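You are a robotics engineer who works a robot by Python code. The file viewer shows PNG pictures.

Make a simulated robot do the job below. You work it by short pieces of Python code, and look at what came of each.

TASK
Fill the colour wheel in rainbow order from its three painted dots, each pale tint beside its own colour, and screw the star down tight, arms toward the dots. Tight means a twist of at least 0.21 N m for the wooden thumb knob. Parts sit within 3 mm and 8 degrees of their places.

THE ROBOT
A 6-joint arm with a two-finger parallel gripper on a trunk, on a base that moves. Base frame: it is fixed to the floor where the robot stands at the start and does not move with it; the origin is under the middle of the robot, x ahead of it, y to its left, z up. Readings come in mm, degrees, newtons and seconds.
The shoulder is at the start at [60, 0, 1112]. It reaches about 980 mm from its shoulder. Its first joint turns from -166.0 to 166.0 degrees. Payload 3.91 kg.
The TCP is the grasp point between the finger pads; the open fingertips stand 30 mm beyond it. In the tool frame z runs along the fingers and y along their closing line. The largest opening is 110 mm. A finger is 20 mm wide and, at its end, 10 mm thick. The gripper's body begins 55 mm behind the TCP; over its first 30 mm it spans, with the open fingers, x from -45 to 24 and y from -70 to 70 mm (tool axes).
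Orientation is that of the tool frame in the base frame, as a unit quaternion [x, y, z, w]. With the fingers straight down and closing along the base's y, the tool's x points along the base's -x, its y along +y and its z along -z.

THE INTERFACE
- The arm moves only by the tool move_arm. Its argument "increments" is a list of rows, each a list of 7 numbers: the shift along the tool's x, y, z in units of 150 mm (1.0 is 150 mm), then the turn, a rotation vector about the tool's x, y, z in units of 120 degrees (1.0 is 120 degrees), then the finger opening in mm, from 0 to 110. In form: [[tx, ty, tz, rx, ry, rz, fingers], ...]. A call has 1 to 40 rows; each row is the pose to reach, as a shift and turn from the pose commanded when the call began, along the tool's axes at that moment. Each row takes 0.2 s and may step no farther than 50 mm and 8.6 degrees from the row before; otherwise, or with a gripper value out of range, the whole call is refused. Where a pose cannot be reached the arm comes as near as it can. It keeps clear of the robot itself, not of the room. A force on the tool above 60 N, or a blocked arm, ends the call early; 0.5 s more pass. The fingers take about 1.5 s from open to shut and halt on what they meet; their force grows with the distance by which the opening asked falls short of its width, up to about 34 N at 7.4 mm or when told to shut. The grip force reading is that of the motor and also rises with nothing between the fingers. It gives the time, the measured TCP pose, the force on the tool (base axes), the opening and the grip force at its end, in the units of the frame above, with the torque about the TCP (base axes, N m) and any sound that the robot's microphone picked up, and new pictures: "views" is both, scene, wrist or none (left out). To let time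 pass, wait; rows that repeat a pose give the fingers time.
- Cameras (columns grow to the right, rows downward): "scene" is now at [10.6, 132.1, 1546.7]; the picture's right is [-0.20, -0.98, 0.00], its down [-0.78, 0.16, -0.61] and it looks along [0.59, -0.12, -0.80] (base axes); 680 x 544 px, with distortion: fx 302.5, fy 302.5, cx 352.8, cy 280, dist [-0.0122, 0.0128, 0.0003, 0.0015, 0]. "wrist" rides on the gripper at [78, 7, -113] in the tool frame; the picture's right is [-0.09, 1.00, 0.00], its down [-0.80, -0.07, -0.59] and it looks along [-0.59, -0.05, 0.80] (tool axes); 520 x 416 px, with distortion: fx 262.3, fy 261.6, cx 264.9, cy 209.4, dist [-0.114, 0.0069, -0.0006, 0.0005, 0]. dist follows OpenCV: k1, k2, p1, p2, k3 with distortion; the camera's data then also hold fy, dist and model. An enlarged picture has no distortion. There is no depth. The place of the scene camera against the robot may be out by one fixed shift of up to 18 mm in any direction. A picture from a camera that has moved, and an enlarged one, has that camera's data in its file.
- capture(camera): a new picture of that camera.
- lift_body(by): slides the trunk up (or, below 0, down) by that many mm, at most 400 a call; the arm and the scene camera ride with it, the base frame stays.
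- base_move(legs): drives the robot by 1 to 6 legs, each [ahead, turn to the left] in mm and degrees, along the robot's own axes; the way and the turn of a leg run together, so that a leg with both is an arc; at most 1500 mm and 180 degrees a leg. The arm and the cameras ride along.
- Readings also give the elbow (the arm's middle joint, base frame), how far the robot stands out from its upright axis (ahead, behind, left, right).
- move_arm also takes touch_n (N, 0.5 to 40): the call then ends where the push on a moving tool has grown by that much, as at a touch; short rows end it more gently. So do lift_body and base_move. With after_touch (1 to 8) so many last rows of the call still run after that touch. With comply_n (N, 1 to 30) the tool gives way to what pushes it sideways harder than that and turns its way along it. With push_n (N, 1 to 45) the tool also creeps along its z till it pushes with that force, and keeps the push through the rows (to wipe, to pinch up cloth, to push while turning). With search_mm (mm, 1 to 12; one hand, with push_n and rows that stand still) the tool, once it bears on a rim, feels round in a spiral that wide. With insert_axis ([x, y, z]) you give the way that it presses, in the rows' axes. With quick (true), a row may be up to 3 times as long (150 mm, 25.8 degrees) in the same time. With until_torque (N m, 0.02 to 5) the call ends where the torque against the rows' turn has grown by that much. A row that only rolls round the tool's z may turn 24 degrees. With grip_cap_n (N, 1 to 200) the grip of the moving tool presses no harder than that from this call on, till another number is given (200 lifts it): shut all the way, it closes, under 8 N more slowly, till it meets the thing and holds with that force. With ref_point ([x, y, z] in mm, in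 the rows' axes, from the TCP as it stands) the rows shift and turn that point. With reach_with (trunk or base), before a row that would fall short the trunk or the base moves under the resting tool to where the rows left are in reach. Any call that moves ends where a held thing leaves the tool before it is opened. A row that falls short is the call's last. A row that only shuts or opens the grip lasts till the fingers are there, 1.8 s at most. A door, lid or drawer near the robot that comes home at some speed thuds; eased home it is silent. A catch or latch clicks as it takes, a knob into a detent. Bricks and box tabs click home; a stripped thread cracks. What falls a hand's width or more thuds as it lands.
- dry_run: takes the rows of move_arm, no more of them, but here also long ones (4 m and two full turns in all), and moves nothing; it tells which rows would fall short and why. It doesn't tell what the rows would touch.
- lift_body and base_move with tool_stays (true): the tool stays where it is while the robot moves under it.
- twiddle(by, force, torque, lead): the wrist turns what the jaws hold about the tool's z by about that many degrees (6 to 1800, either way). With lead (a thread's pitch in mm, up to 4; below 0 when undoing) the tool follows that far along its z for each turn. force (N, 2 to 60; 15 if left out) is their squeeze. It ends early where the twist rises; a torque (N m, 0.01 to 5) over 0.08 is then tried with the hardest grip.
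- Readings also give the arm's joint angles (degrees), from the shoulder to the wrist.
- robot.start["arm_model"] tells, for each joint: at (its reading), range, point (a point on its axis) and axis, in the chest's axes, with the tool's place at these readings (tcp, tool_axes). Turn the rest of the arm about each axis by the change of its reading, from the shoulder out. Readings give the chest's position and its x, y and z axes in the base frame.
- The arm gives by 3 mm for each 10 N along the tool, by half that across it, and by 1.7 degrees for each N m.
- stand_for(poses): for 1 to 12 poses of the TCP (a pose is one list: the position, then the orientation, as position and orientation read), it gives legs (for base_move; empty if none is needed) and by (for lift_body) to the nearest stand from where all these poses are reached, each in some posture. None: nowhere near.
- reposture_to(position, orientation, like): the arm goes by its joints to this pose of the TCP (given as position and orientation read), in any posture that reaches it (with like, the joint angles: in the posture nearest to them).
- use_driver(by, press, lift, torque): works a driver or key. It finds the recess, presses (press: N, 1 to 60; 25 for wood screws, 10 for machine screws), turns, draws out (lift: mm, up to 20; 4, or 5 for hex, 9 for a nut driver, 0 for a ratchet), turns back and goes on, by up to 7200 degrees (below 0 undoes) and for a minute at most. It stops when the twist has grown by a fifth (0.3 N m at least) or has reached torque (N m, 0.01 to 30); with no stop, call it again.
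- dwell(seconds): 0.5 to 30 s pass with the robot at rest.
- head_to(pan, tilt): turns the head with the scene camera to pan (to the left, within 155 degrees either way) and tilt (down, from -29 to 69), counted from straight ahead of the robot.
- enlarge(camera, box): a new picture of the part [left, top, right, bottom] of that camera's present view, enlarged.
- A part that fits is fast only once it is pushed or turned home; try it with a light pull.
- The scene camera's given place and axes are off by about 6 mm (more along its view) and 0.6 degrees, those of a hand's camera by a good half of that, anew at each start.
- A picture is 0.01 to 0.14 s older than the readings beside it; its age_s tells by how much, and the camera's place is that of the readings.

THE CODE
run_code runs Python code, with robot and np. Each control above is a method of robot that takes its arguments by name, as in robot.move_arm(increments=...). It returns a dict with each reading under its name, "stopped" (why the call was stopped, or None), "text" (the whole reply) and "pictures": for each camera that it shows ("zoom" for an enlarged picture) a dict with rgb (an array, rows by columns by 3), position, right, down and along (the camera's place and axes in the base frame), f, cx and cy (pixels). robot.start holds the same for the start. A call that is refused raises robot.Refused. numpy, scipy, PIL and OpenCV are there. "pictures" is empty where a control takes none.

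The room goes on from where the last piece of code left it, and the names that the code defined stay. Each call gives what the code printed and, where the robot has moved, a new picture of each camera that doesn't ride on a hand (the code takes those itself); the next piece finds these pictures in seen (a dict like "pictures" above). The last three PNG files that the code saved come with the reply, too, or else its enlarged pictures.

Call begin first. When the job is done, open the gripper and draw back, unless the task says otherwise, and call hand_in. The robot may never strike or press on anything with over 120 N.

Request:
begin()

```text
The code runs in /workdir/runs/start0.
t: 0.0
position: [275.7, -382.0, 1108.1]
orientation: [-0.001, 1.0, 0.0, 0.0]
contact_force: [-0.2, -0.9, -0.8]
ft_torque: [0.02, 0.01, -0.01]
grip_width: 110.2
gripper_force: 0.1
joint angles: [60.6, 11.4, 0.0, 114.1, 0.0, 54.5, -60.6]
elbow: [118.1, -100.1, 1496.5]
trunk travel left (down, up): [-537.0, 73.0]
robot x, y, heading: [-0.4, 0.5, 0.0]
stands out: [331.0, 260.0, 263.0, 453.0]
chest position: [0.8, 1.2, 1112.4]
chest axes: [[1.0, 0.0, 0.0], [0.0, 1.0, 0.0], [0.0, 0.0, 1.0]]
head pan, tilt: [-11.6, 52.7]
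at 0 s; pictures: scene
```

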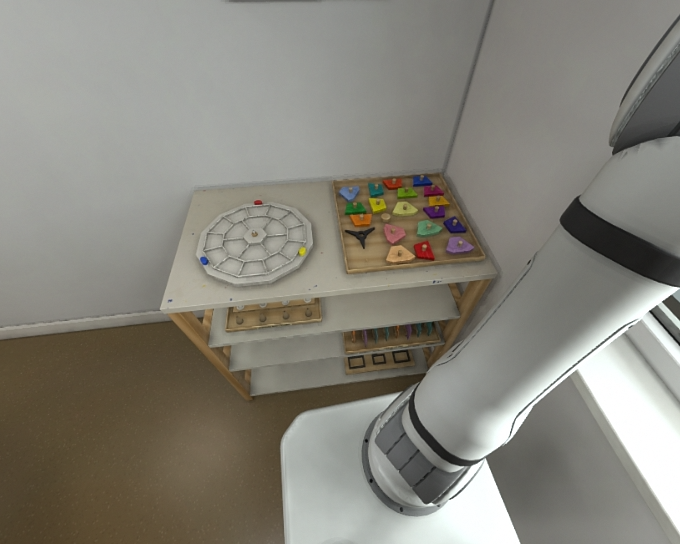

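```python
print(robot.start.keys())
print(robot.start['arm_model'])
from PIL import Image
r1=robot.enlarge(camera='scene',box=[185,180,325,300])
r2=robot.enlarge(camera='scene',box=[325,160,495,290])
print(r1['text']); print(r1['pictures']['zoom'].keys())
for k,v in r1['pictures']['zoom'].items():
    print(k, v if k!='rgb' else v.shape)
for k,v in robot.start['pictures']['scene'].items():
    print(k, v if k!='rgb' else v.shape)
```

```text
dict_keys(['stopped', 'text', 't', 'position', 'orientation', 'contact_force', 'ft_torque', 'grip_width', 'gripper_force', 'joint angles', 'elbow', 'trunk travel left (down, up)', 'robot x, y, heading', 'stands out', 'chest position', 'chest axes', 'head pan, tilt', 'pictures', 'arm_model'])
{'at': [60.57, 11.37, 0.0, 114.1, 0.0, 54.53, -60.57], 'range': [[-164.0, 164.0], [-84.0, 118.0], [0.0, 0.0], [2.0, 147.0], [-164.0, 164.0], [-115.0, 115.0], [-172.0, 172.0]], 'point': [[60.0, 0.0, -159.8], [60.0, 0.0, 0.2], [71.6, -20.6, 117.8], [116.9, -100.9, 384.9], [175.1, -204.0, 346.9], [275.7, -382.5, 201.0], [275.7, -382.5, 131.0]], 'axis': [[0.0, 0.0, -1.0], [0.871, 0.4913, 0.0], [0.0, 0.0, 0.0], [0.871, 0.4913, 0.0], [0.4002, -0.7093, -0.5803], [0.8709, 0.4914, -0.0001], [-0.0001, 0.0, -1.0]], 'slides': [False, False, False, False, False, False, False], 'tcp': [275.7, -382.5, -4.0], 'tool_axes': [[-1.0, 0.0, 0.0001], [0.0, 1.0, 0.0], [-0.0001, 0.0, -1.0]]}
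4.52 times; it has an f, cx and cy of its own
dict_keys(['position', 'right', 'down', 'along', 'f', 'cx', 'cy', 'age_s', 'rgb'])
position [  10.6  132.1 1546.7]
right [-0.2012 -0.9796  0.    ]
down [-0.7793  0.1601 -0.6058]
along [ 0.5934 -0.1219 -0.7956]
f 1368.1
cx 784.5
cy 454.5
age_s 0.034
rgb (545, 680, 3)
position [  10.6  132.1 1546.7]
right [-0.2012 -0.9796  0.    ]
down [-0.7793  0.1601 -0.6058]
along [ 0.5934 -0.1219 -0.7956]
f 302.5
cx 352.8
cy 280.0
fy 302.5
dist [-0.0122  0.0128  0.0003  0.0015  0.    ]
model radial
age_s 0.034
rgb (544, 680, 3)
at 0 s; pictures: 002_zoom.png, 003_zoom.png
```

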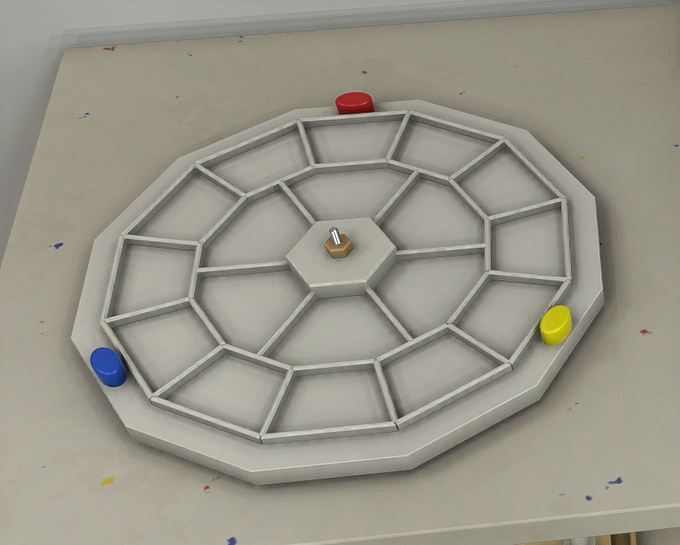

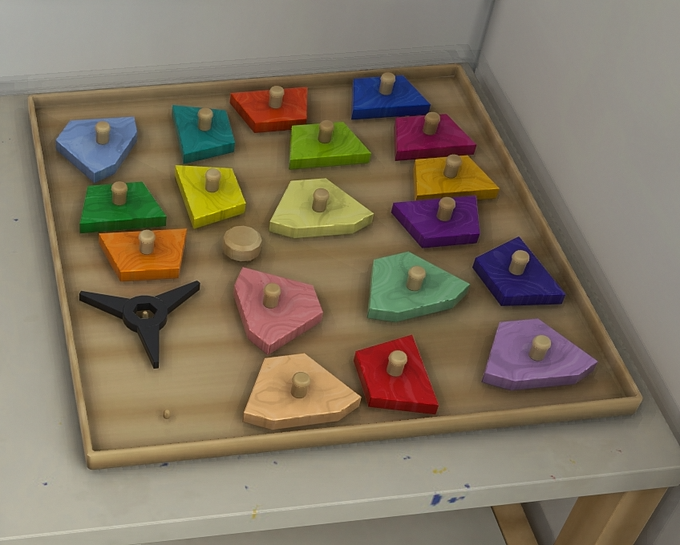

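```python
import cv2, time, json
from scipy.spatial.transform import Rotation as Rot
from PIL import Image, ImageDraw
np.set_printoptions(precision=2, suppress=True, linewidth=160)
S={'r':robot.start}
def upd(r):
    S['r']=r
    return r
def pose():
    r=S['r']; return np.array(r['position'],float), Rot.from_quat(r['orientation'])
def camK(p):
    K=np.array([[p['f'],0,p['cx']],[0,p.get('fy',p['f']),p['cy']],[0,0,1.]])
    d=np.array(p.get('dist',np.zeros(5)),float)
    return K,d
def camR(p):
    M=np.array([p['right'],p['down'],p['along']],float).T
    U,_,Vt=np.linalg.svd(M); return U@Vt
def rays(p,uv):
    K,d=camK(p)
    uv=np.array(uv,float).reshape(-1,1,2)
    n=cv2.undistortPointsIter(uv,K,d,None,None,(cv2.TERM_CRITERIA_COUNT|cv2.TERM_CRITERIA_EPS,50,1e-9)).reshape(-1,2)
    v=np.c_[n,np.ones(len(n))]@camR(p).T
    return v
def onz(p,uv,z):
    v=rays(p,uv); o=np.array(p['position'],float)
    t=(z-o[2])/v[:,2]
    return o+v*t[:,None]
def proj(p,X):
    K,d=camK(p)
    Xc=(np.array(X,float).reshape(-1,3)-np.array(p['position']))@camR(p)
    uv,_=cv2.projectPoints(Xc,np.zeros(3),np.zeros(3),K,d)
    return uv.reshape(-1,2)
def save(im,name):
    Image.fromarray(im).save(name)
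sc0=robot.start['pictures']['scene']
for z in (700,800,900):
    print(z, onz(sc0,[[255,236],[405,220],[162,308],[497,272],[193,188],[445,172]],z)[:,:2].tolist())
r=upd(robot.head_to(pan=-60,tilt=40)); save(r['pictures']['scene']['rgb'],'a.png')
r=upd(robot.head_to(pan=50,tilt=45)); save(r['pictures']['scene']['rgb'],'b.png')
r=upd(robot.head_to(pan=0,tilt=52)); 
print(r['text'])
w=robot.capture(camera='wrist'); save(w['pictures']['wrist']['rgb'],'c.png')
print({k:v for k,v in w['pictures']['wrist'].items() if k!='rgb'})
```

```text
700 [[935.2053531523071, 338.4909333784108], [904.9048281975824, -272.39944188877143], [655.3399679534224, 643.3199716047125], [573.4315807562866, -512.0780236361489], [1312.323680647748, 616.9438400141553], [1196.2373631432718, -566.6049966137841]]
800 [[826.0042957350037, 314.11501116529973], [799.28243204811, -224.62579810835663], [579.1925759664822, 582.942037081893], [506.95802686987037, -435.9970004123213], [1158.5828420215819, 559.68107397965], [1056.2069671183192, -484.0840332721301]]
900 [[716.8032383177004, 289.73908895218875], [693.6600358986377, -176.85215432794197], [503.0451839795421, 522.5641025590736], [440.4844729834541, -359.9159771884937], [1004.8420033954158, 502.4183079451449], [916.1765710933671, -401.5630699304762]]
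t: 5.4
position: [275.7, -382.0, 1108.1]
orientation: [-0.001, 1.0, 0.0, 0.0]
contact_force: [0.3, -0.2, -0.7]
ft_torque: [-0.01, -0.01, 0.01]
grip_width: 110.2
gripper_force: 0.1
joint angles: [60.6, 11.4, 0.0, 114.1, 0.0, 54.5, -60.6]
elbow: [118.1, -100.1, 1496.5]
trunk travel left (down, up): [-537.0, 73.0]
robot x, y, heading: [-0.4, 0.5, 0.0]
stands out: [331.0, 260.0, 263.0, 453.0]
chest position: [0.8, 1.2, 1112.4]
chest axes: [[1.0, 0.0, 0.0], [0.0, 1.0, 0.0], [0.0, 0.0, 1.0]]
head pan, tilt: [0.0, 52.0]
{'position': array([ 196.7, -376.4, 1221.5]), 'right': array([0.09, 1.  , 0.  ]), 'down': array([ 0.8 , -0.07,  0.59]), 'along': array([ 0.59, -0.05, -0.8 ]), 'f': 262.3, 'cx': 264.9, 'cy': 209.4, 'fy': 261.6, 'dist': array([-0.11,  0.01, -0.  ,  0.  ,  0.  ]), 'model': 'radial', 'age_s': 0.039}
at 5 s; pictures: scene, a.png, b.png, c.png
```

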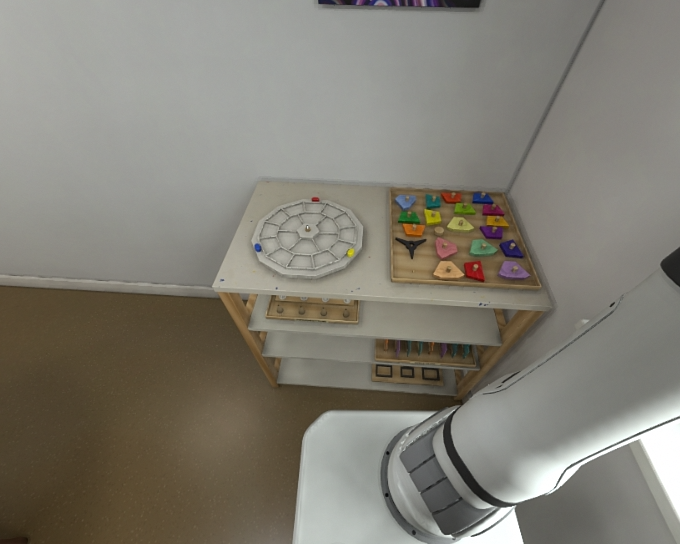

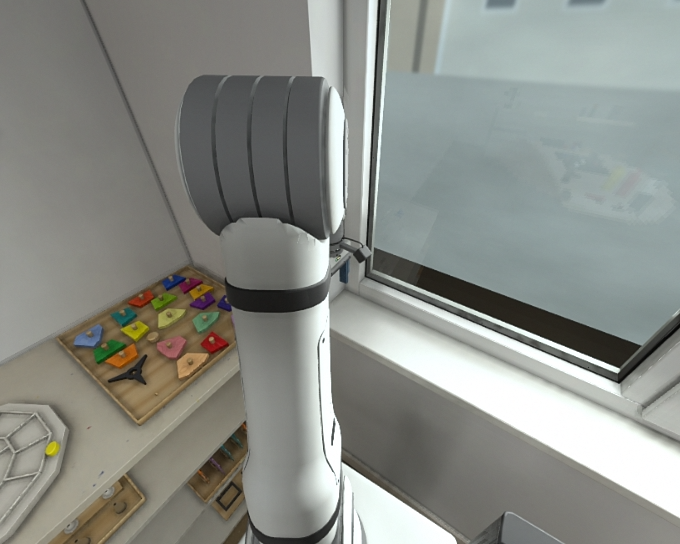

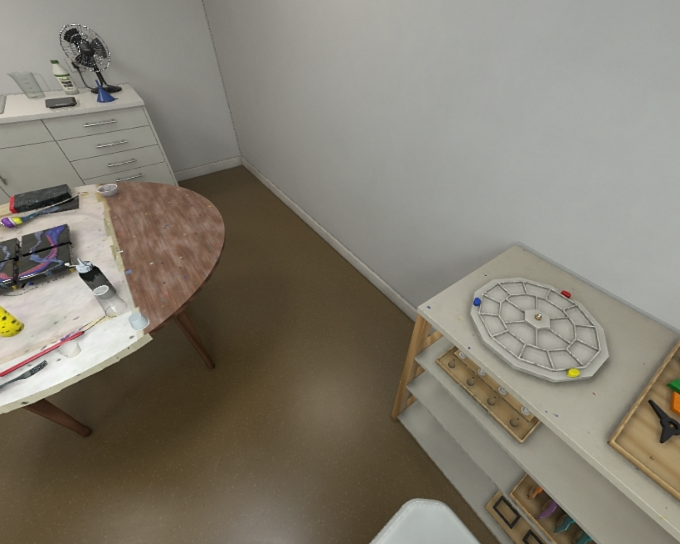

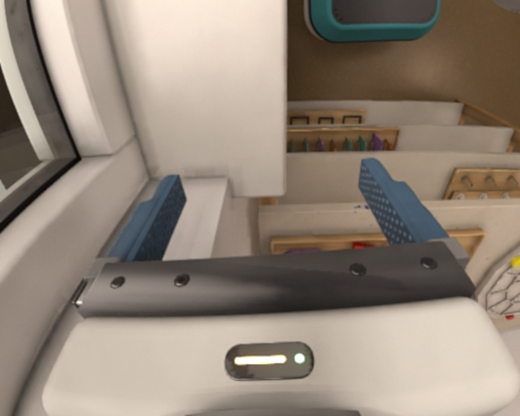

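```python
np.set_printoptions(precision=4, suppress=True, linewidth=160)
R0=Rot.from_matrix(np.diag([-1.,1,-1]))
def Rd(yaw,tilt=0):
    # yaw about base z; tilt about tool y
    return Rot.from_euler('z',yaw,degrees=True)*R0*Rot.from_euler('y',tilt,degrees=True)
S['g']=110
def mkrows(p,R,g=None,step=40,astep=7.5,hold=1,ease=True):
    p0,Rc=pose()
    if g is None: g=S['g']
    dp=Rc.inv().apply(np.array(p,float)-p0)
    rv=(Rc.inv()*R).as_rotvec(degrees=True)
    n=int(max(1,np.ceil(np.linalg.norm(dp)/step),np.ceil(np.linalg.norm(rv)/astep)))
    fr=list(np.arange(1,n+1)/n)
    if ease and n>=3 and n<=36:
        fr=[0.5/n]+fr[:-1]+[1-0.4/n,1.0]
    rows=[list(dp*f/150)+list(rv*f/120)+[g] for f in fr]
    rows+= [rows[-1]]*min(hold,40-len(rows))
    return [[float(x) for x in r] for r in rows]
def go(p,R=None,g=None,step=40,astep=7.5,hold=1,views=None,**kw):
    if R is None: R=pose()[1]
    if g is not None: S['g']=g
    rows=mkrows(p,R,None,step,astep,hold)
    assert len(rows)<=40,len(rows)
    if views: kw['views']=views
    r=upd(robot.move_arm(increments=rows,**kw))
    if r['stopped']: print('STOPPED',r['stopped'])
    return r
def brief(r=None):
    r=r or S['r']
    p=np.array(r['position']);R=Rot.from_quat(r['orientation'])
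    e=(R*R0.inv()).as_euler('xyz',degrees=True)
    print('t',r['t'],'pos',p,'rpy',e.round(2),'F',r['contact_force'],'T',r['ft_torque'],'w',r['grip_width'],'gf',r['gripper_force'],'J',r['joint angles'],'stop',r['stopped'])
print(robot.dry_run(increments=mkrows([520,-100,1108],Rd(0)))['text'])
r=go([400,-200,1108],Rd(0))
r=go([520,-100,1108],Rd(0,-20),views='both'); brief()
print(r['text'])
wA=r['pictures']['wrist']; save(wA['rgb'],'a.png')
print({k:v for k,v in wA.items() if k!='rgb'})
```

```text
every row is in reach
t 9.2 pos [ 520.  -101.9 1106.3] rpy [ -0.06 -19.92  -0.34] F [-0.9, 0.9, -0.5] T [0.0, 0.01, 0.01] w 110.2 gf 0.0 J [14.4, 7.8, 0.0, 121.3, 8.9, 31.8, -21.0] stop None
t: 9.2
position: [520.0, -101.9, 1106.3]
orientation: [0.003, 0.985, -0.001, 0.173]
contact_force: [-0.9, 0.9, -0.5]
ft_torque: [0.0, 0.01, 0.01]
grip_width: 110.2
gripper_force: 0.0
joint angles: [14.4, 7.8, 0.0, 121.3, 8.9, 31.8, -21.0]
elbow: [149.0, -22.1, 1504.9]
joints allow a turn about the tool's z of: [190.0, -150.0]
trunk travel left (down, up): [-537.0, 73.0]
robot x, y, heading: [-0.4, 0.5, 0.0]
stands out: [542.0, 260.0, 263.0, 263.0]
chest position: [0.9, 1.0, 1112.4]
chest axes: [[1.0, 0.0, -0.0001], [0.0, 1.0, 0.0002], [0.0001, -0.0002, 1.0]]
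head pan, tilt: [0.0, 52.0]
{'position': array([ 408.5,  -93.1, 1185.5]), 'right': array([0.0875, 0.9958, 0.0278]), 'down': array([ 0.551 , -0.0716,  0.8315]), 'along': array([ 0.8299, -0.0574, -0.5549]), 'f': 262.3, 'cx': 264.9, 'cy': 209.4, 'fy': 261.6, 'dist': array([-0.114 ,  0.0069, -0.0006,  0.0005,  0.    ]), 'model': 'radial', 'age_s': 0.02}
at 9 s; pictures: scene, a.png
```

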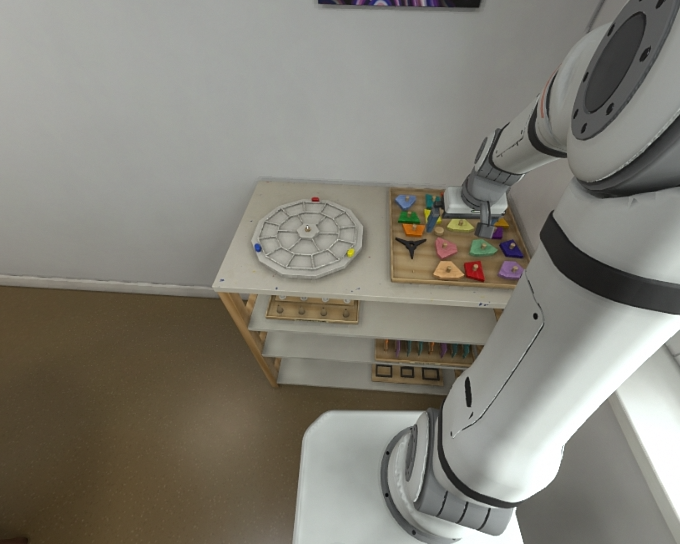

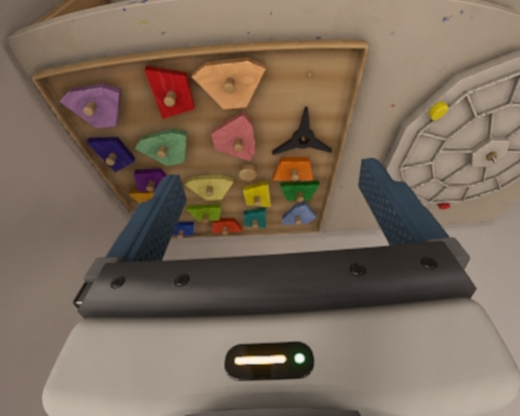

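```python
def tri(obs):
    A=np.zeros((3,3));b=np.zeros(3);L=[]
    for p,uv in obs:
        v=rays(p,[uv])[0];v/=np.linalg.norm(v);o=np.array(p['position'],float)
        M=np.eye(3)-np.outer(v,v);A+=M;b+=M@o;L.append((M,o))
    X=np.linalg.solve(A,b)
    return X,[round(float(np.linalg.norm(M@(X-o))),2) for M,o in L]
sc=seen['scene']
for n,a,b in [('star',(411,246),(304,139)),('knob',(439,230),(247,174)),('yel',(350,252),(439,110)),('stud',(307,229),(491,157)),('traycorner',(392,281),(366,43)),('red',(315,199),(444,206))]:
    print(n,tri([(sc,a),(wA,b)]))
```

```text
star (array([722.3415, -42.5133, 829.083 ]), [3.22, 3.22])
knob (array([ 817.575 , -156.4212,  814.1837]), [4.27, 4.27])
yel (array([654.25  , 158.2567, 865.5132]), [1.62, 1.62])
stud (array([746.2314, 298.1633, 879.789 ]), [0.92, 0.92])
traycorner (array([562.2927,  33.2765, 839.2461]), [1.1, 1.1])
red (array([912.0218, 285.568 , 873.3059]), [1.62, 1.62])
at 9 s; pictures: none, as the robot has not moved
```

```python
r=go([500,0,1108],Rd(0,15),views='wrist'); brief()
wB=r['pictures']['wrist']; save(wB['rgb'],'a.png')
print({k:v for k,v in wB.items() if k!='rgb'})
```

```text
t 11.0 pos [ 501.6    0.8 1110.1] rpy [ 0.02 15.06  0.12] F [0.0, 0.4, 0.6] T [-0.03, 0.01, -0.03] w 110.2 gf 0.1 J [-0.1, 18.6, 0.0, 104.6, -0.1, 71.8, 0.0] stop None
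{'position': array([ 453.9,    7. , 1239.1]), 'right': array([ 0.0845,  0.9961, -0.0246]), 'down': array([ 0.928 , -0.0697,  0.3661]), 'along': array([ 0.3629, -0.0537, -0.9303]), 'f': 262.3, 'cx': 264.9, 'cy': 209.4, 'fy': 261.6, 'dist': array([-0.114 ,  0.0069, -0.0006,  0.0005,  0.    ]), 'model': 'radial', 'age_s': 0.04}
at 11 s; pictures: scene, a.png
```

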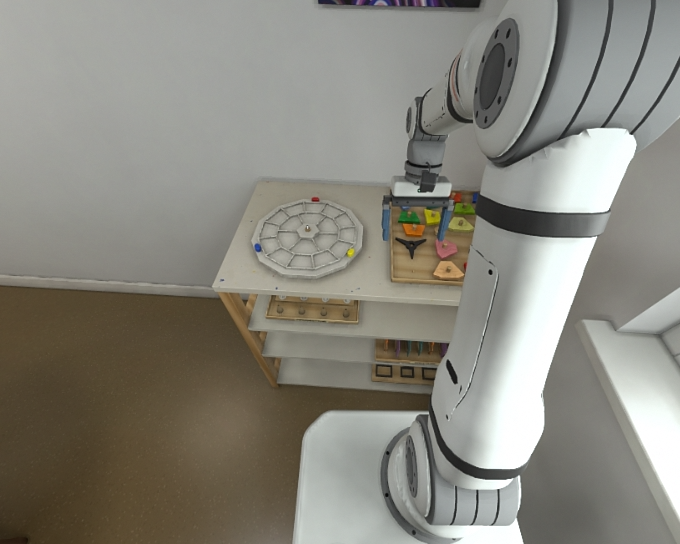

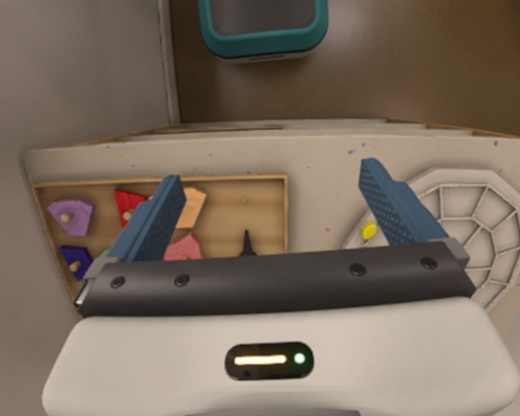

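```python
for z in (100,200,300,400): print(z,onz(wB,[[215,55],[310,50],[265,58]],z).round(0).tolist())
print(onz(wB,[[25,150],[150,141],[260,137],[400,138]],840).round(0))
print(onz(wB,[[180,124],[260,120],[380,120]],50).round(0))
print(onz(wB,[[178,120],[168,10]],0).round(0))
print(tri([(sc,(392,281)),(wA,(366,43)),(wB,(287,176))]))
print(tri([(sc,(350,252)),(wA,(439,110)),(wB,(369,231))]))
print(tri([(wA,(310,75)),(wB,(244,201))]))
```

```text
100 [[228.0, -200.0, 100.0], [244.0, 173.0, 100.0], [260.0, -4.0, 100.0]]
200 [[248.0, -182.0, 200.0], [262.0, 159.0, 200.0], [277.0, -3.0, 200.0]]
300 [[268.0, -164.0, 300.0], [281.0, 144.0, 300.0], [294.0, -2.0, 300.0]]
400 [[288.0, -146.0, 400.0], [299.0, 129.0, 400.0], [311.0, -1.0, 400.0]]
[[ 468. -423.  840.]
 [ 483. -183.  840.]
 [ 493.  -14.  840.]
 [ 509.  198.  840.]]
[[ 482. -404.   50.]
 [ 499.  -48.   50.]
 [ 534.  478.   50.]]
[[ 464. -428.    0.]
 [  -2. -398.    0.]]
(array([557.3442,  29.2148, 845.3951]), [5.67, 1.42, 6.79])
(array([652.0515, 154.5973, 865.7995]), [4.93, 1.96, 6.47])
(array([580.1521, -43.749 , 876.5071]), [0.42, 0.42])
at 11 s; pictures: none, as the robot has not moved
```

```python
r=upd(robot.base_move(legs=[[150,0]])); print(r['text'])
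def Q(R): return [float(x) for x in R.as_quat()]
for P in ([880,-330,870],[900,300,870],[750,470,870],[590,-300,870],[900,-330,950]):
    d=robot.dry_run(increments=mkrows(P,Rd(0)))
    print(P,d['text'])
```

```text
t: 12.7
position: [647.4, 1.1, 1110.3]
orientation: [-0.002, 0.991, 0.0, -0.131]
contact_force: [-0.3, 0.1, 0.1]
ft_torque: [0.01, -0.02, 0.02]
grip_width: 110.2
gripper_force: 0.0
joint angles: [-0.1, 18.5, 0.0, 104.7, 0.0, 71.8, 0.0]
elbow: [369.5, -0.1, 1477.5]
trunk travel left (down, up): [-537.0, 73.0]
robot x, y, heading: [146.4, -0.1, 0.1]
stands out: [600.0, 260.0, 263.0, 263.0]
chest position: [149.1, -0.1, 1111.5]
chest axes: [[1.0, -0.0001, 0.0007], [0.0001, 1.0, 0.0], [-0.0007, 0.0, 1.0]]
head pan, tilt: [0.0, 52.0]
[880, -330, 870] every row is in reach
[900, 300, 870] every row is in reach
[750, 470, 870] every row is in reach
[590, -300, 870] every row is in reach
[900, -330, 950] every row is in reach
at 13 s; pictures: scene
```

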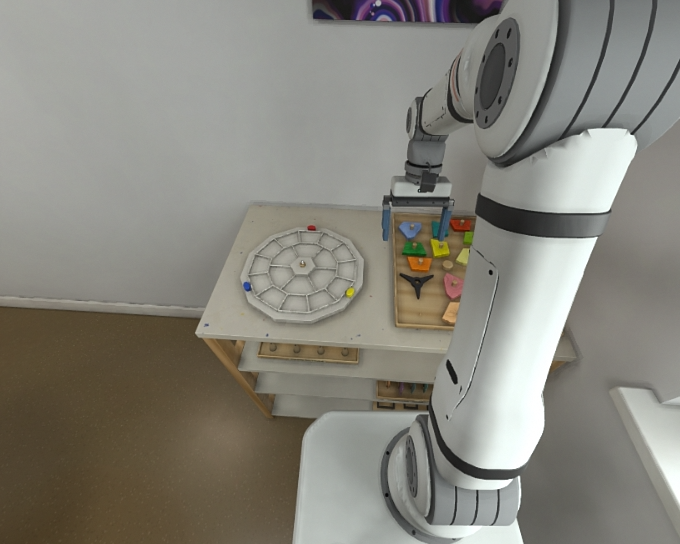

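```python
r=go([700,290,1080],Rd(0,10),views='wrist'); brief()
w=r['pictures']['wrist']; save(w['rgb'],'a.png')
t0=time.time()
z=robot.enlarge(camera='wrist',box=[130,0,390,208])['pictures']['zoom']
print(time.time()-t0)
print({k:(v if k!='rgb' else v.shape) for k,v in z.items()})
print({k:(v if k!='rgb' else v.shape) for k,v in w.items()})
save(z['rgb'],'b.png')
```

```text
t 15.2 pos [ 701.3  290.2 1079.8] rpy [-0.37  9.98 -0.26] F [-0.3, 0.7, 0.8] T [0.02, -0.02, 0.04] w 110.2 gf 0.1 J [-28.8, 34.6, 0.0, 83.2, 4.9, 71.3, 27.2] stop None
0.6945407390594482
{'position': array([ 643.9,  296.9, 1202.9]), 'right': array([ 0.0904,  0.9957, -0.0188]), 'down': array([ 0.8923, -0.0726,  0.4457]), 'along': array([ 0.4424, -0.057 , -0.895 ]), 'f': 459.6, 'cx': 271.1, 'cy': 419.6, 'age_s': 0.031, 'rgb': (417, 520, 3)}
{'position': array([ 643.9,  296.9, 1202.9]), 'right': array([ 0.0904,  0.9957, -0.0188]), 'down': array([ 0.8923, -0.0726,  0.4457]), 'along': array([ 0.4424, -0.057 , -0.895 ]), 'f': 262.3, 'cx': 264.9, 'cy': 209.4, 'fy': 261.6, 'dist': array([-0.114 ,  0.0069, -0.0006,  0.0005,  0.    ]), 'model': 'radial', 'age_s': 0.031, 'rgb': (416, 520, 3)}
at 15 s; pictures: scene, a.png, b.png
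```

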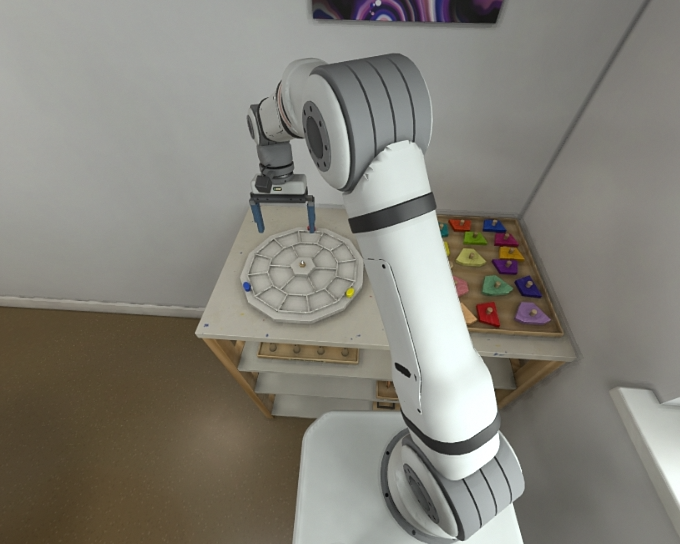

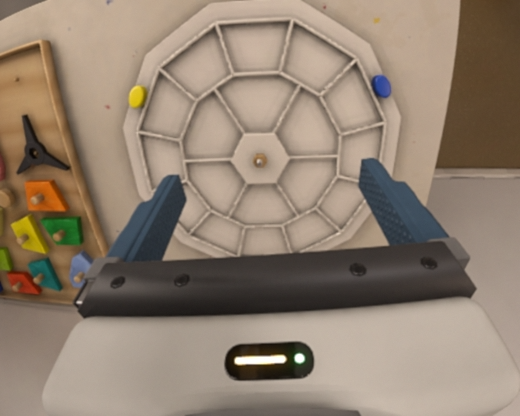

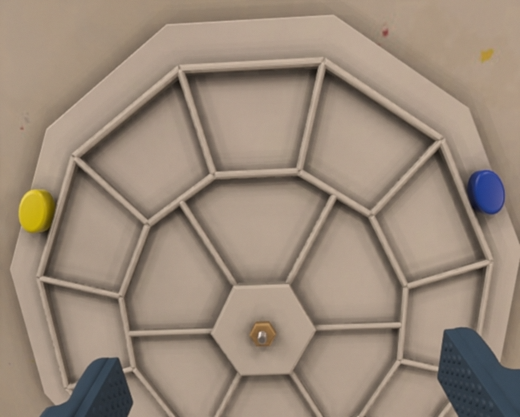

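```python
import pickle
def mosaic(cam='wrist',box=(0,0,520,260),zoom=3,F=None):
    W,H=(520,416) if cam=='wrist' else (680,544)
    tw,th=W/zoom,H/zoom
    nx=int(np.ceil((box[2]-box[0])/tw-1e-6)); ny=int(np.ceil((box[3]-box[1])/th-1e-6))
    xs=np.linspace(box[0],max(box[0],box[2]-tw),nx); ys=np.linspace(box[1],max(box[1],box[3]-th),ny)
    tiles=[robot.enlarge(camera=cam,box=[float(x),float(y),float(min(W,x+tw)),float(min(H,y+th))])['pictures']['zoom'] for y in ys for x in xs]
    F=F or (262.3 if cam=='wrist' else 302.5)*zoom
    ext=np.array([[(-t['cx'])/t['f'],(-t['cy'])/t['f'],(t['rgb'].shape[1]-1-t['cx'])/t['f'],(t['rgb'].shape[0]-1-t['cy'])/t['f']] for t in tiles])
    x0,y0=ext[:,0].min(),ext[:,1].min();x1,y1=ext[:,2].max(),ext[:,3].max()
    cx,cy=-x0*F,-y0*F; w_,h_=int((x1-x0)*F)+1,int((y1-y0)*F)+1
    acc=np.zeros((h_,w_,3),np.float32);wt=np.zeros((h_,w_),np.float32)
    for t in tiles:
        s=F/t['f'];M=np.array([[s,0,cx-s*t['cx']],[0,s,cy-s*t['cy']]])
        hh,ww=t['rgb'].shape[:2]
        m=np.minimum.outer(np.minimum(np.arange(hh),np.arange(hh)[::-1]),np.minimum(np.arange(ww),np.arange(ww)[::-1])).astype(np.float32)+0.01
        a=cv2.warpAffine(t['rgb'].astype(np.float32),M,(w_,h_),flags=cv2.INTER_CUBIC,borderMode=cv2.BORDER_REPLICATE)
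        mm=cv2.warpAffine(m,M,(w_,h_),flags=cv2.INTER_LINEAR)
        acc+=a*mm[...,None];wt+=mm
    im=np.clip(acc/np.maximum(wt,1e-6)[...,None],0,255).astype(np.uint8)
    t=tiles[0]
    return dict(rgb=im,f=F,cx=cx,cy=cy,position=np.array(t['position']),right=np.array(t['right']),down=np.array(t['down']),along=np.array(t['along']),tcp=np.array(S['r']['position']),quat=np.array(S['r']['orientation']),J=S['r']['joint angles'])
V={}
t0=time.time()
V['w0']=mosaic(); print(time.time()-t0,V['w0']['rgb'].shape)
save(V['w0']['rgb'],'a.png')
m=mosaic('scene',(430,200,580,350),zoom=4); save(m['rgb'],'b.png'); V['s_tray']=m
```

```text
4.457011938095093 (1133, 2240, 3)
at 15 s; pictures: b.png
```

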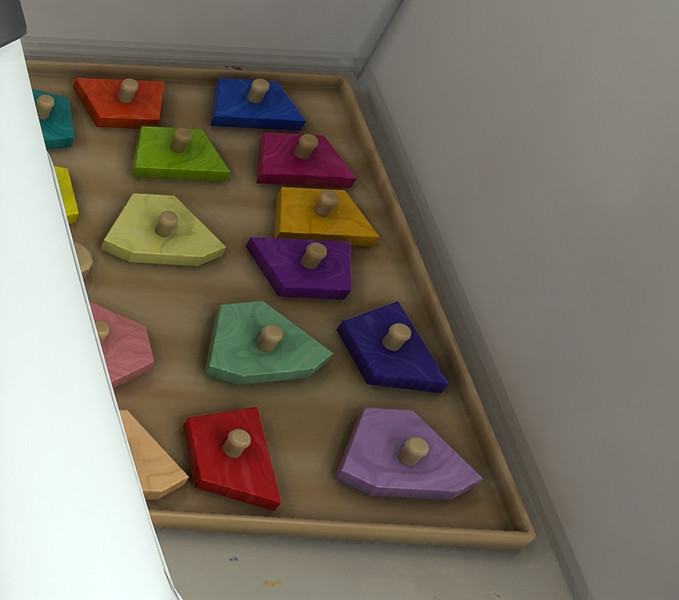

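View /workdir/runs/start0/a.png

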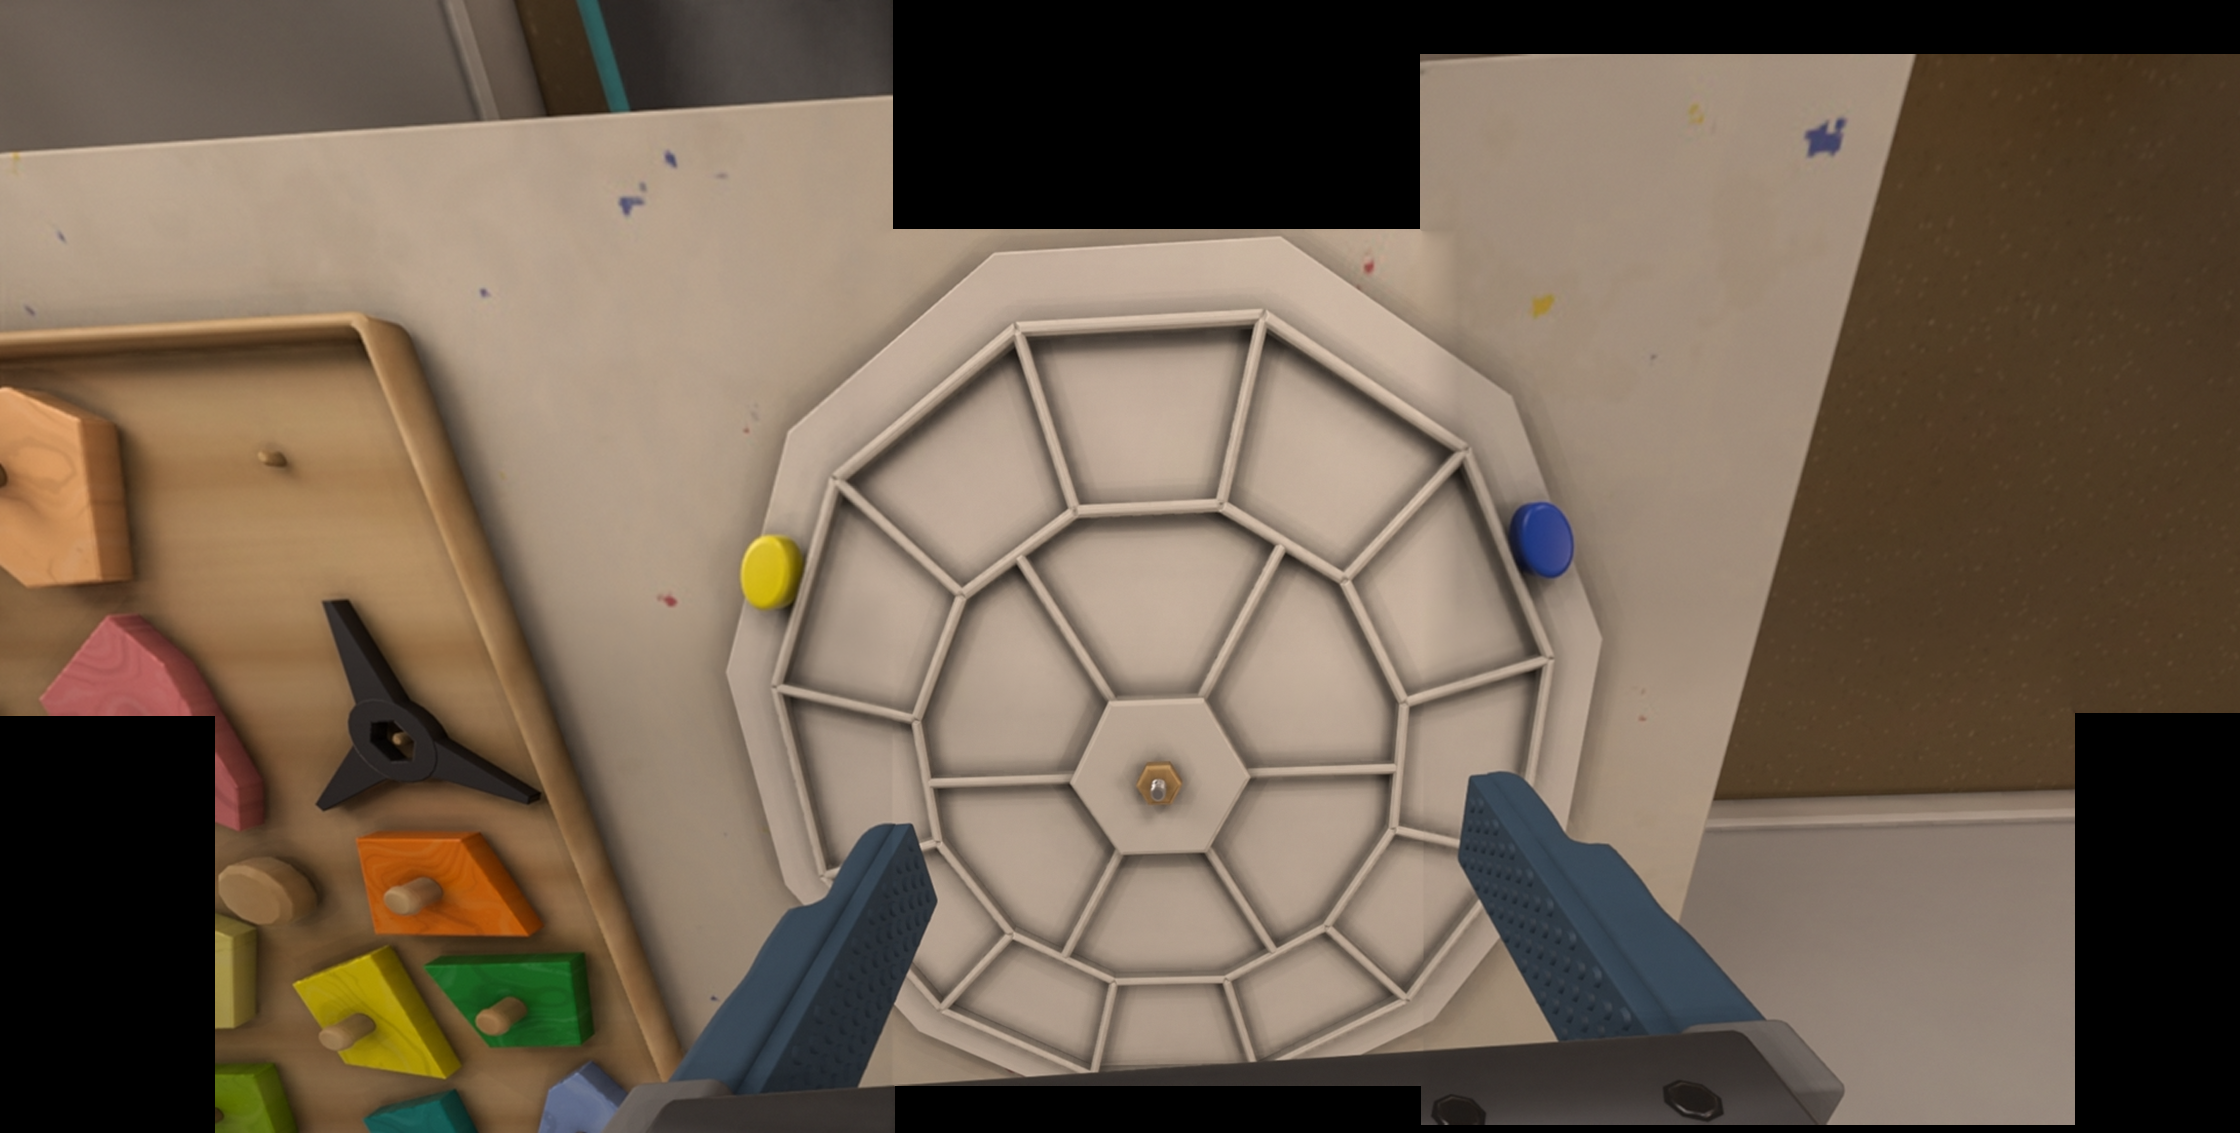

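```python
def view(name,p,R,box=(0,0,520,260),zoom=3):
    r=go(p,R,hold=3); brief()
    V[name]=mosaic('wrist',box,zoom)
    return V[name]
view('w1',[740,295,990],Rd(0,0))
view('w2',[750,290,1050],Rd(90,5))
view('w3',[750,295,1040],Rd(170,0))
go([750,295,1050],Rd(45,0))
view('w4',[750,300,1050],Rd(-90,5))
view('w5',[830,295,1040],Rd(0,20))
view('w6',[640,295,1020],Rd(0,-15))
def thumb(ims,w=700,cols=2):
    ts=[cv2.resize(i,(w,int(w*i.shape[0]/i.shape[1])),interpolation=cv2.INTER_AREA) for i in ims]
    h=max(t.shape[0] for t in ts); rows=int(np.ceil(len(ts)/cols))
    o=np.zeros((rows*h,cols*w,3),np.uint8)
    for k,t in enumerate(ts): o[(k//cols)*h:(k//cols)*h+t.shape[0],(k%cols)*w:(k%cols+1)*w]=t
    return o
save(thumb([V['w%d'%i]['rgb'] for i in range(1,7)],600),'a.png')
```

```text
t 16.8 pos [738.9 294.4 990.5] rpy [0.34 0.11 0.11] F [0.2, 0.6, 0.1] T [0.01, -0.02, 0.03] w 110.2 gf 0.0 J [-29.0, 41.0, 0.0, 86.2, 0.4, 52.8, 28.5] stop None
t 20.5 pos [ 750.9  290.6 1050.1] rpy [ 0.    4.86 90.08] F [0.1, -0.2, -1.1] T [0.01, 0.01, 0.01] w 110.2 gf 0.0 J [-29.6, 39.0, 0.0, 79.8, -4.8, 63.7, -58.1] stop None
t 23.8 pos [ 750.5  295.8 1040.1] rpy [  0.2    0.36 169.79] F [0.2, 0.6, 0.5] T [-0.04, 0.01, -0.02] w 110.2 gf 0.0 J [-28.6, 38.5, 0.0, 82.2, -0.4, 59.1, -140.9] stop None
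t 32.8 pos [ 748.8  300.2 1050.2] rpy [  0.42   5.27 -89.74] F [0.1, 0.3, 0.5] T [-0.02, 0.01, 0.01] w 110.2 gf 0.0 J [-27.5, 36.8, 0.0, 83.7, 5.4, 56.9, 114.4] stop None
t 36.5 pos [ 829.4  292.  1038. ] rpy [ 0.   20.39  0.  ] F [1.5, -0.1, -0.2] T [-0.02, -0.01, 0.01] w 110.2 gf 0.0 J [-22.9, 65.7, 0.0, 31.9, 8.0, 101.2, 23.2] stop None
t 38.6 pos [ 640.1  296.  1023.4] rpy [  0.25 -14.95  -0.15] F [0.4, 0.0, 0.3] T [0.03, 0.03, 0.03] w 110.2 gf 0.0 J [-37.8, 24.0, 0.0, 112.1, -16.5, 32.8, 50.9] stop None
at 39 s; pictures: scene, a.png
```

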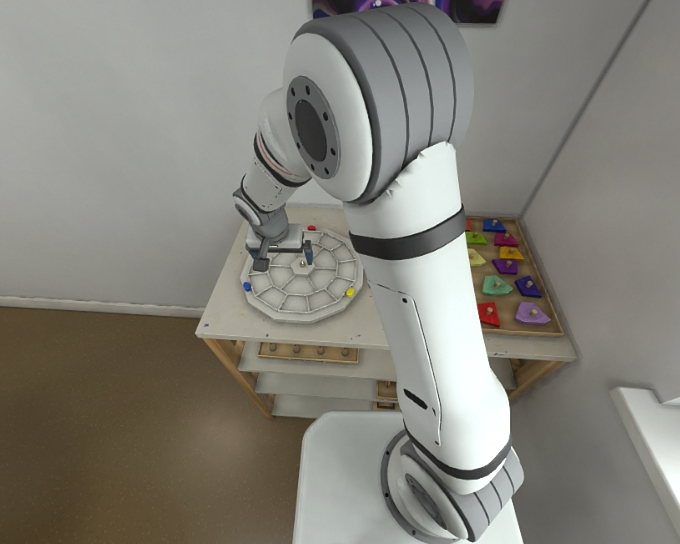

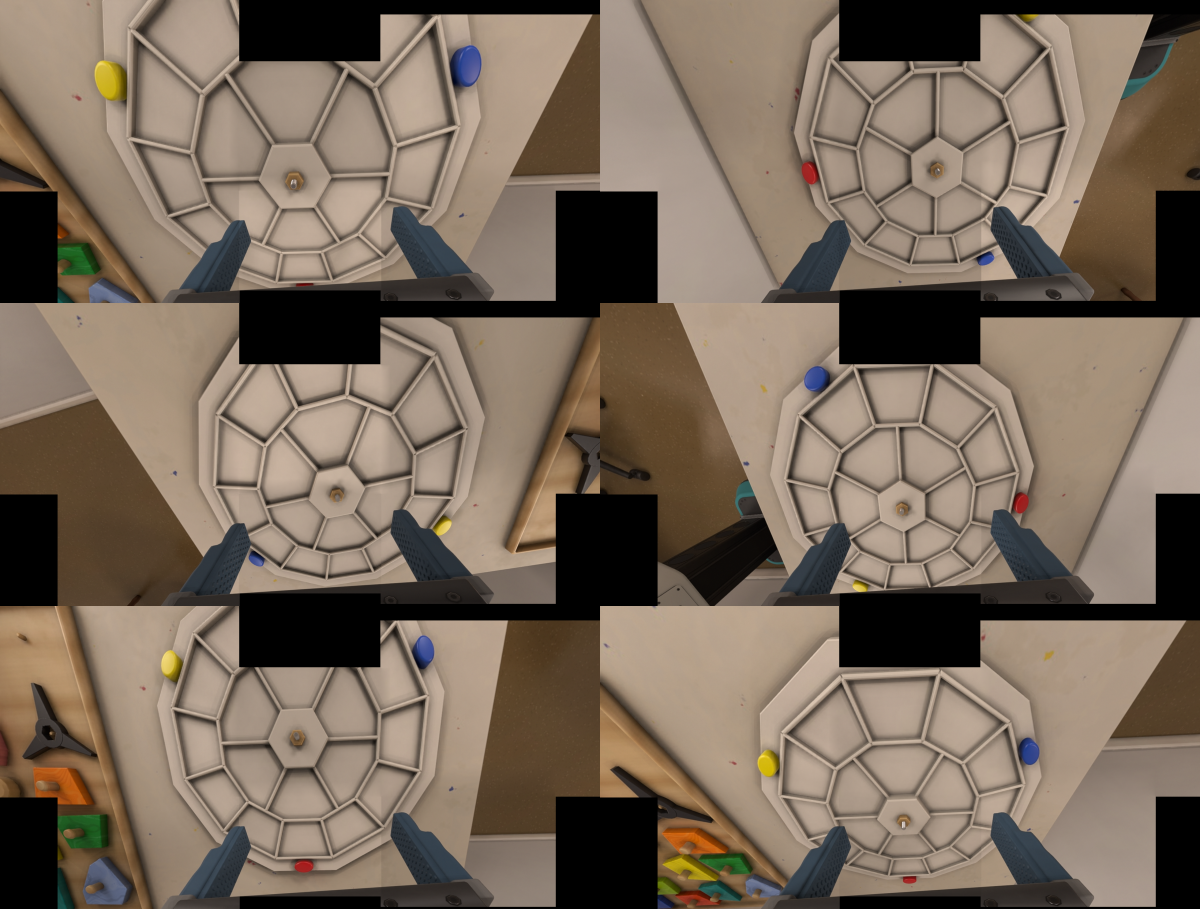

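```python
def ortho(p,c,half,z,s=3,yaw=0):
    # picture up = +x (rotated by yaw), right = -y
    if np.isscalar(half): half=(half,half)
    nx,ny=int(2*half[1]*s),int(2*half[0]*s)
    uu,vv=np.meshgrid(np.arange(nx),np.arange(ny))
    a=half[0]-(vv+0.5)/s; b=half[1]-(uu+0.5)/s
    cs,sn=np.cos(np.radians(yaw)),np.sin(np.radians(yaw))
    X=np.stack([c[0]+a*cs-b*sn,c[1]+a*sn+b*cs,np.full(a.shape,float(z))],-1).reshape(-1,3)
    Xc=(X-np.array(p['position']))@camR(p)
    if 'dist' in p: uv=proj(p,X)
    else: uv=np.c_[Xc[:,0]/Xc[:,2]*p['f']+p['cx'],Xc[:,1]/Xc[:,2]*p['f']+p['cy']]
    uv=uv.reshape(ny,nx,2).astype(np.float32)
    return cv2.remap(p['rgb'],uv[...,0],uv[...,1],cv2.INTER_LINEAR)
def o2w(uv,c,half,s=3,yaw=0):
    if np.isscalar(half): half=(half,half)
    uv=np.array(uv,float).reshape(-1,2)
    a=half[0]-(uv[:,1]+0.5)/s; b=half[1]-(uv[:,0]+0.5)/s
    cs,sn=np.cos(np.radians(yaw)),np.sin(np.radians(yaw))
    return np.c_[c[0]+a*cs-b*sn,c[1]+a*sn+b*cs]
def w2o(X,c,half,s=3,yaw=0):
    if np.isscalar(half): half=(half,half)
    X=np.array(X,float); X=X.reshape(-1,X.shape[-1])
    cs,sn=np.cos(np.radians(yaw)),np.sin(np.radians(yaw))
    dx,dy=X[:,0]-c[0],X[:,1]-c[1]
    a=dx*cs+dy*sn;b=-dx*sn+dy*cs
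    return np.c_[(half[1]-b)*s-0.5,(half[0]-a)*s-0.5]
k=2240/600
print(tri([(V['w0'],(1158,784)),(V['w1'],(294*k,181*k)),(V['w2'],(337*k,170*k)),(V['w3'],(336*k,190*k)),(V['w4'],(302*k,205*k)),(V['w5'],(297*k,133*k)),(V['w6'],(303*k,215*k))]))
save(thumb([ortho(V['w%d'%i],(745,298),200,865,1.5) for i in range(0,6)],500,3),'a.png')
```

```text
(array([728.0854, 275.6921, 898.4251]), [2.17, 2.06, 5.42, 3.2, 3.31, 3.06, 2.29])
at 39 s; pictures: a.png
```

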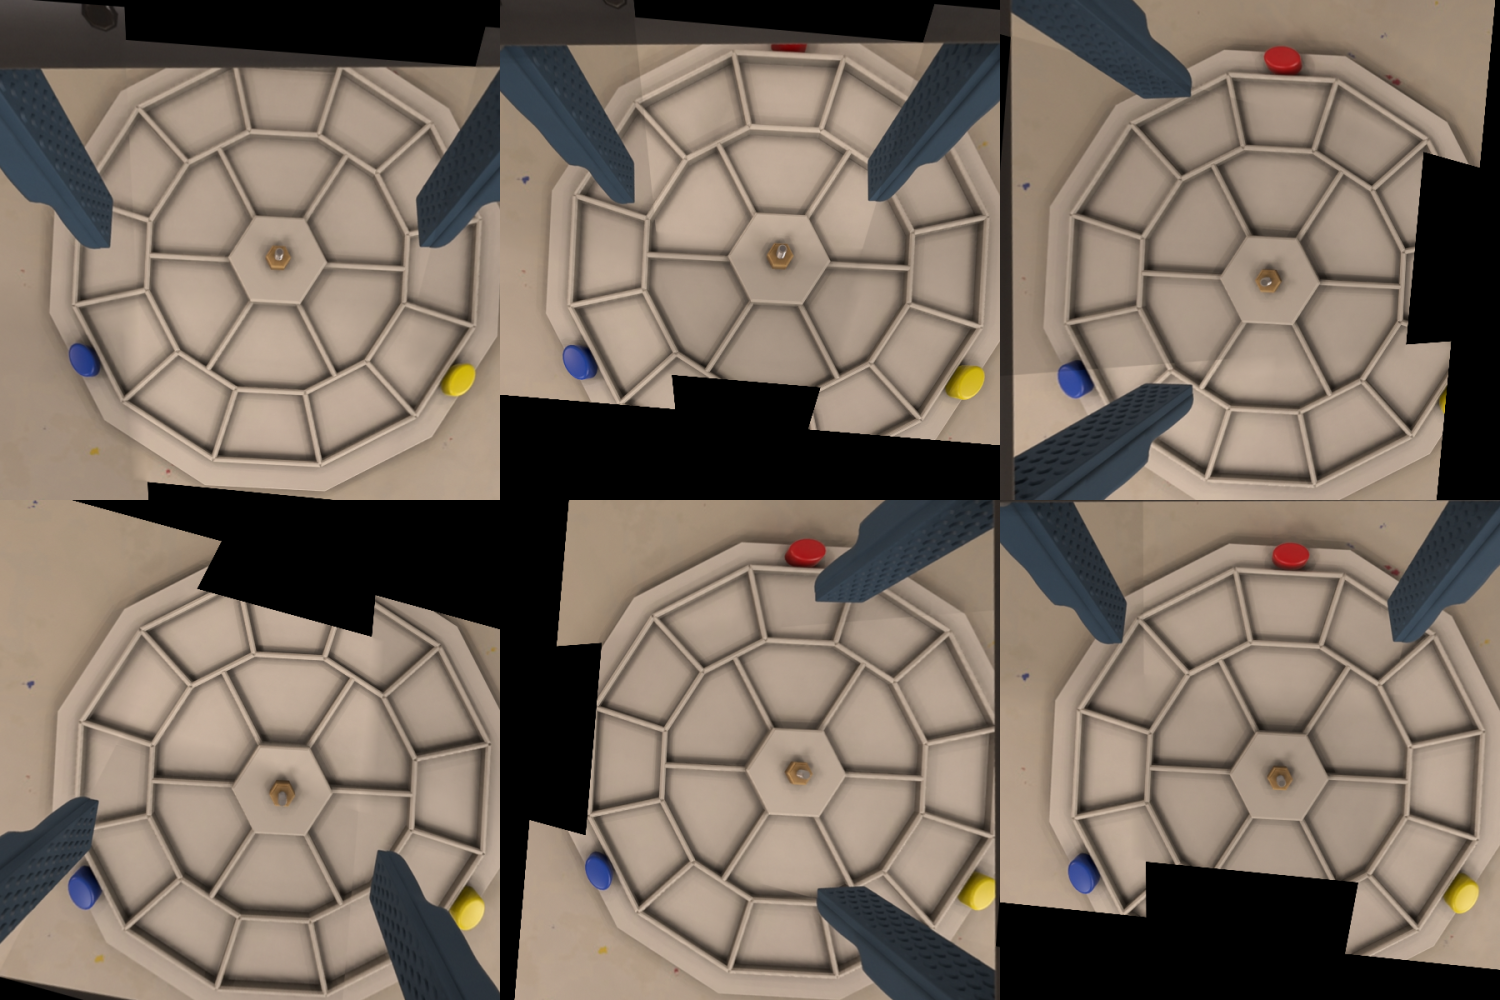

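```python
from scipy.optimize import least_squares
from scipy.ndimage import map_coordinates, gaussian_filter
outer={195:(1017,327),165:(1264,314),135:(1467,448),105:(1552,658),45:(1409,999),345:(1096,1072),315:(940,1008),285:(823,877),255:(775,686),225:(834,480)}
inner={195:(1075,512),165:(1222,505),135:(1345,579),105:(1404,702),75:(1394,831),45:(1328,928),15:(1227,980),345:(1113,982),315:(1011,934),285:(937,843),255:(915,720),225:(961,595)}
hub={210:(1110,701),150:(1203,698),90:(1250,774),30:(1208,851),330:(1121,854),270:(1071,780)}
for z in (880,890):
  for nm,D in (('o',outer),('i',inner),('h',hub)):
    P=onz(V['w0'],list(D.values()),z)[:,:2]; a=np.radians(list(D.keys()))
    f=lambda x:(np.c_[x[0]+x[2]*np.cos(a+x[3]),x[1]+x[2]*np.sin(a+x[3])]-P).ravel()
    s=least_squares(f,[728,275,100,0]); print(z,nm,s.x[:3],np.degrees(s.x[3]),np.abs(s.fun).max())
save(thumb([ortho(V['w%d'%i],(728,276),180,885,1.5) for i in range(0,6)],500,3),'a.png')
```

```text
880 o [730.8869 277.869  158.5528] -2.917565240391939 1.544684868282161
880 i [731.6242 277.4047 102.4911] -3.024116116215584 0.7090465961897507
880 h [732.6359 277.2742  37.6192] -2.800864437299521 0.7596264549124498
890 o [728.193  278.4584 153.6426] -2.9175652423923117 1.4968469921998349
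890 i [728.9075 278.0085  99.317 ] -3.0241161156280874 0.6870878909425642
890 h [729.8879 277.882   36.4541] -2.800864418502368 0.736101336387037
at 39 s; pictures: a.png
```

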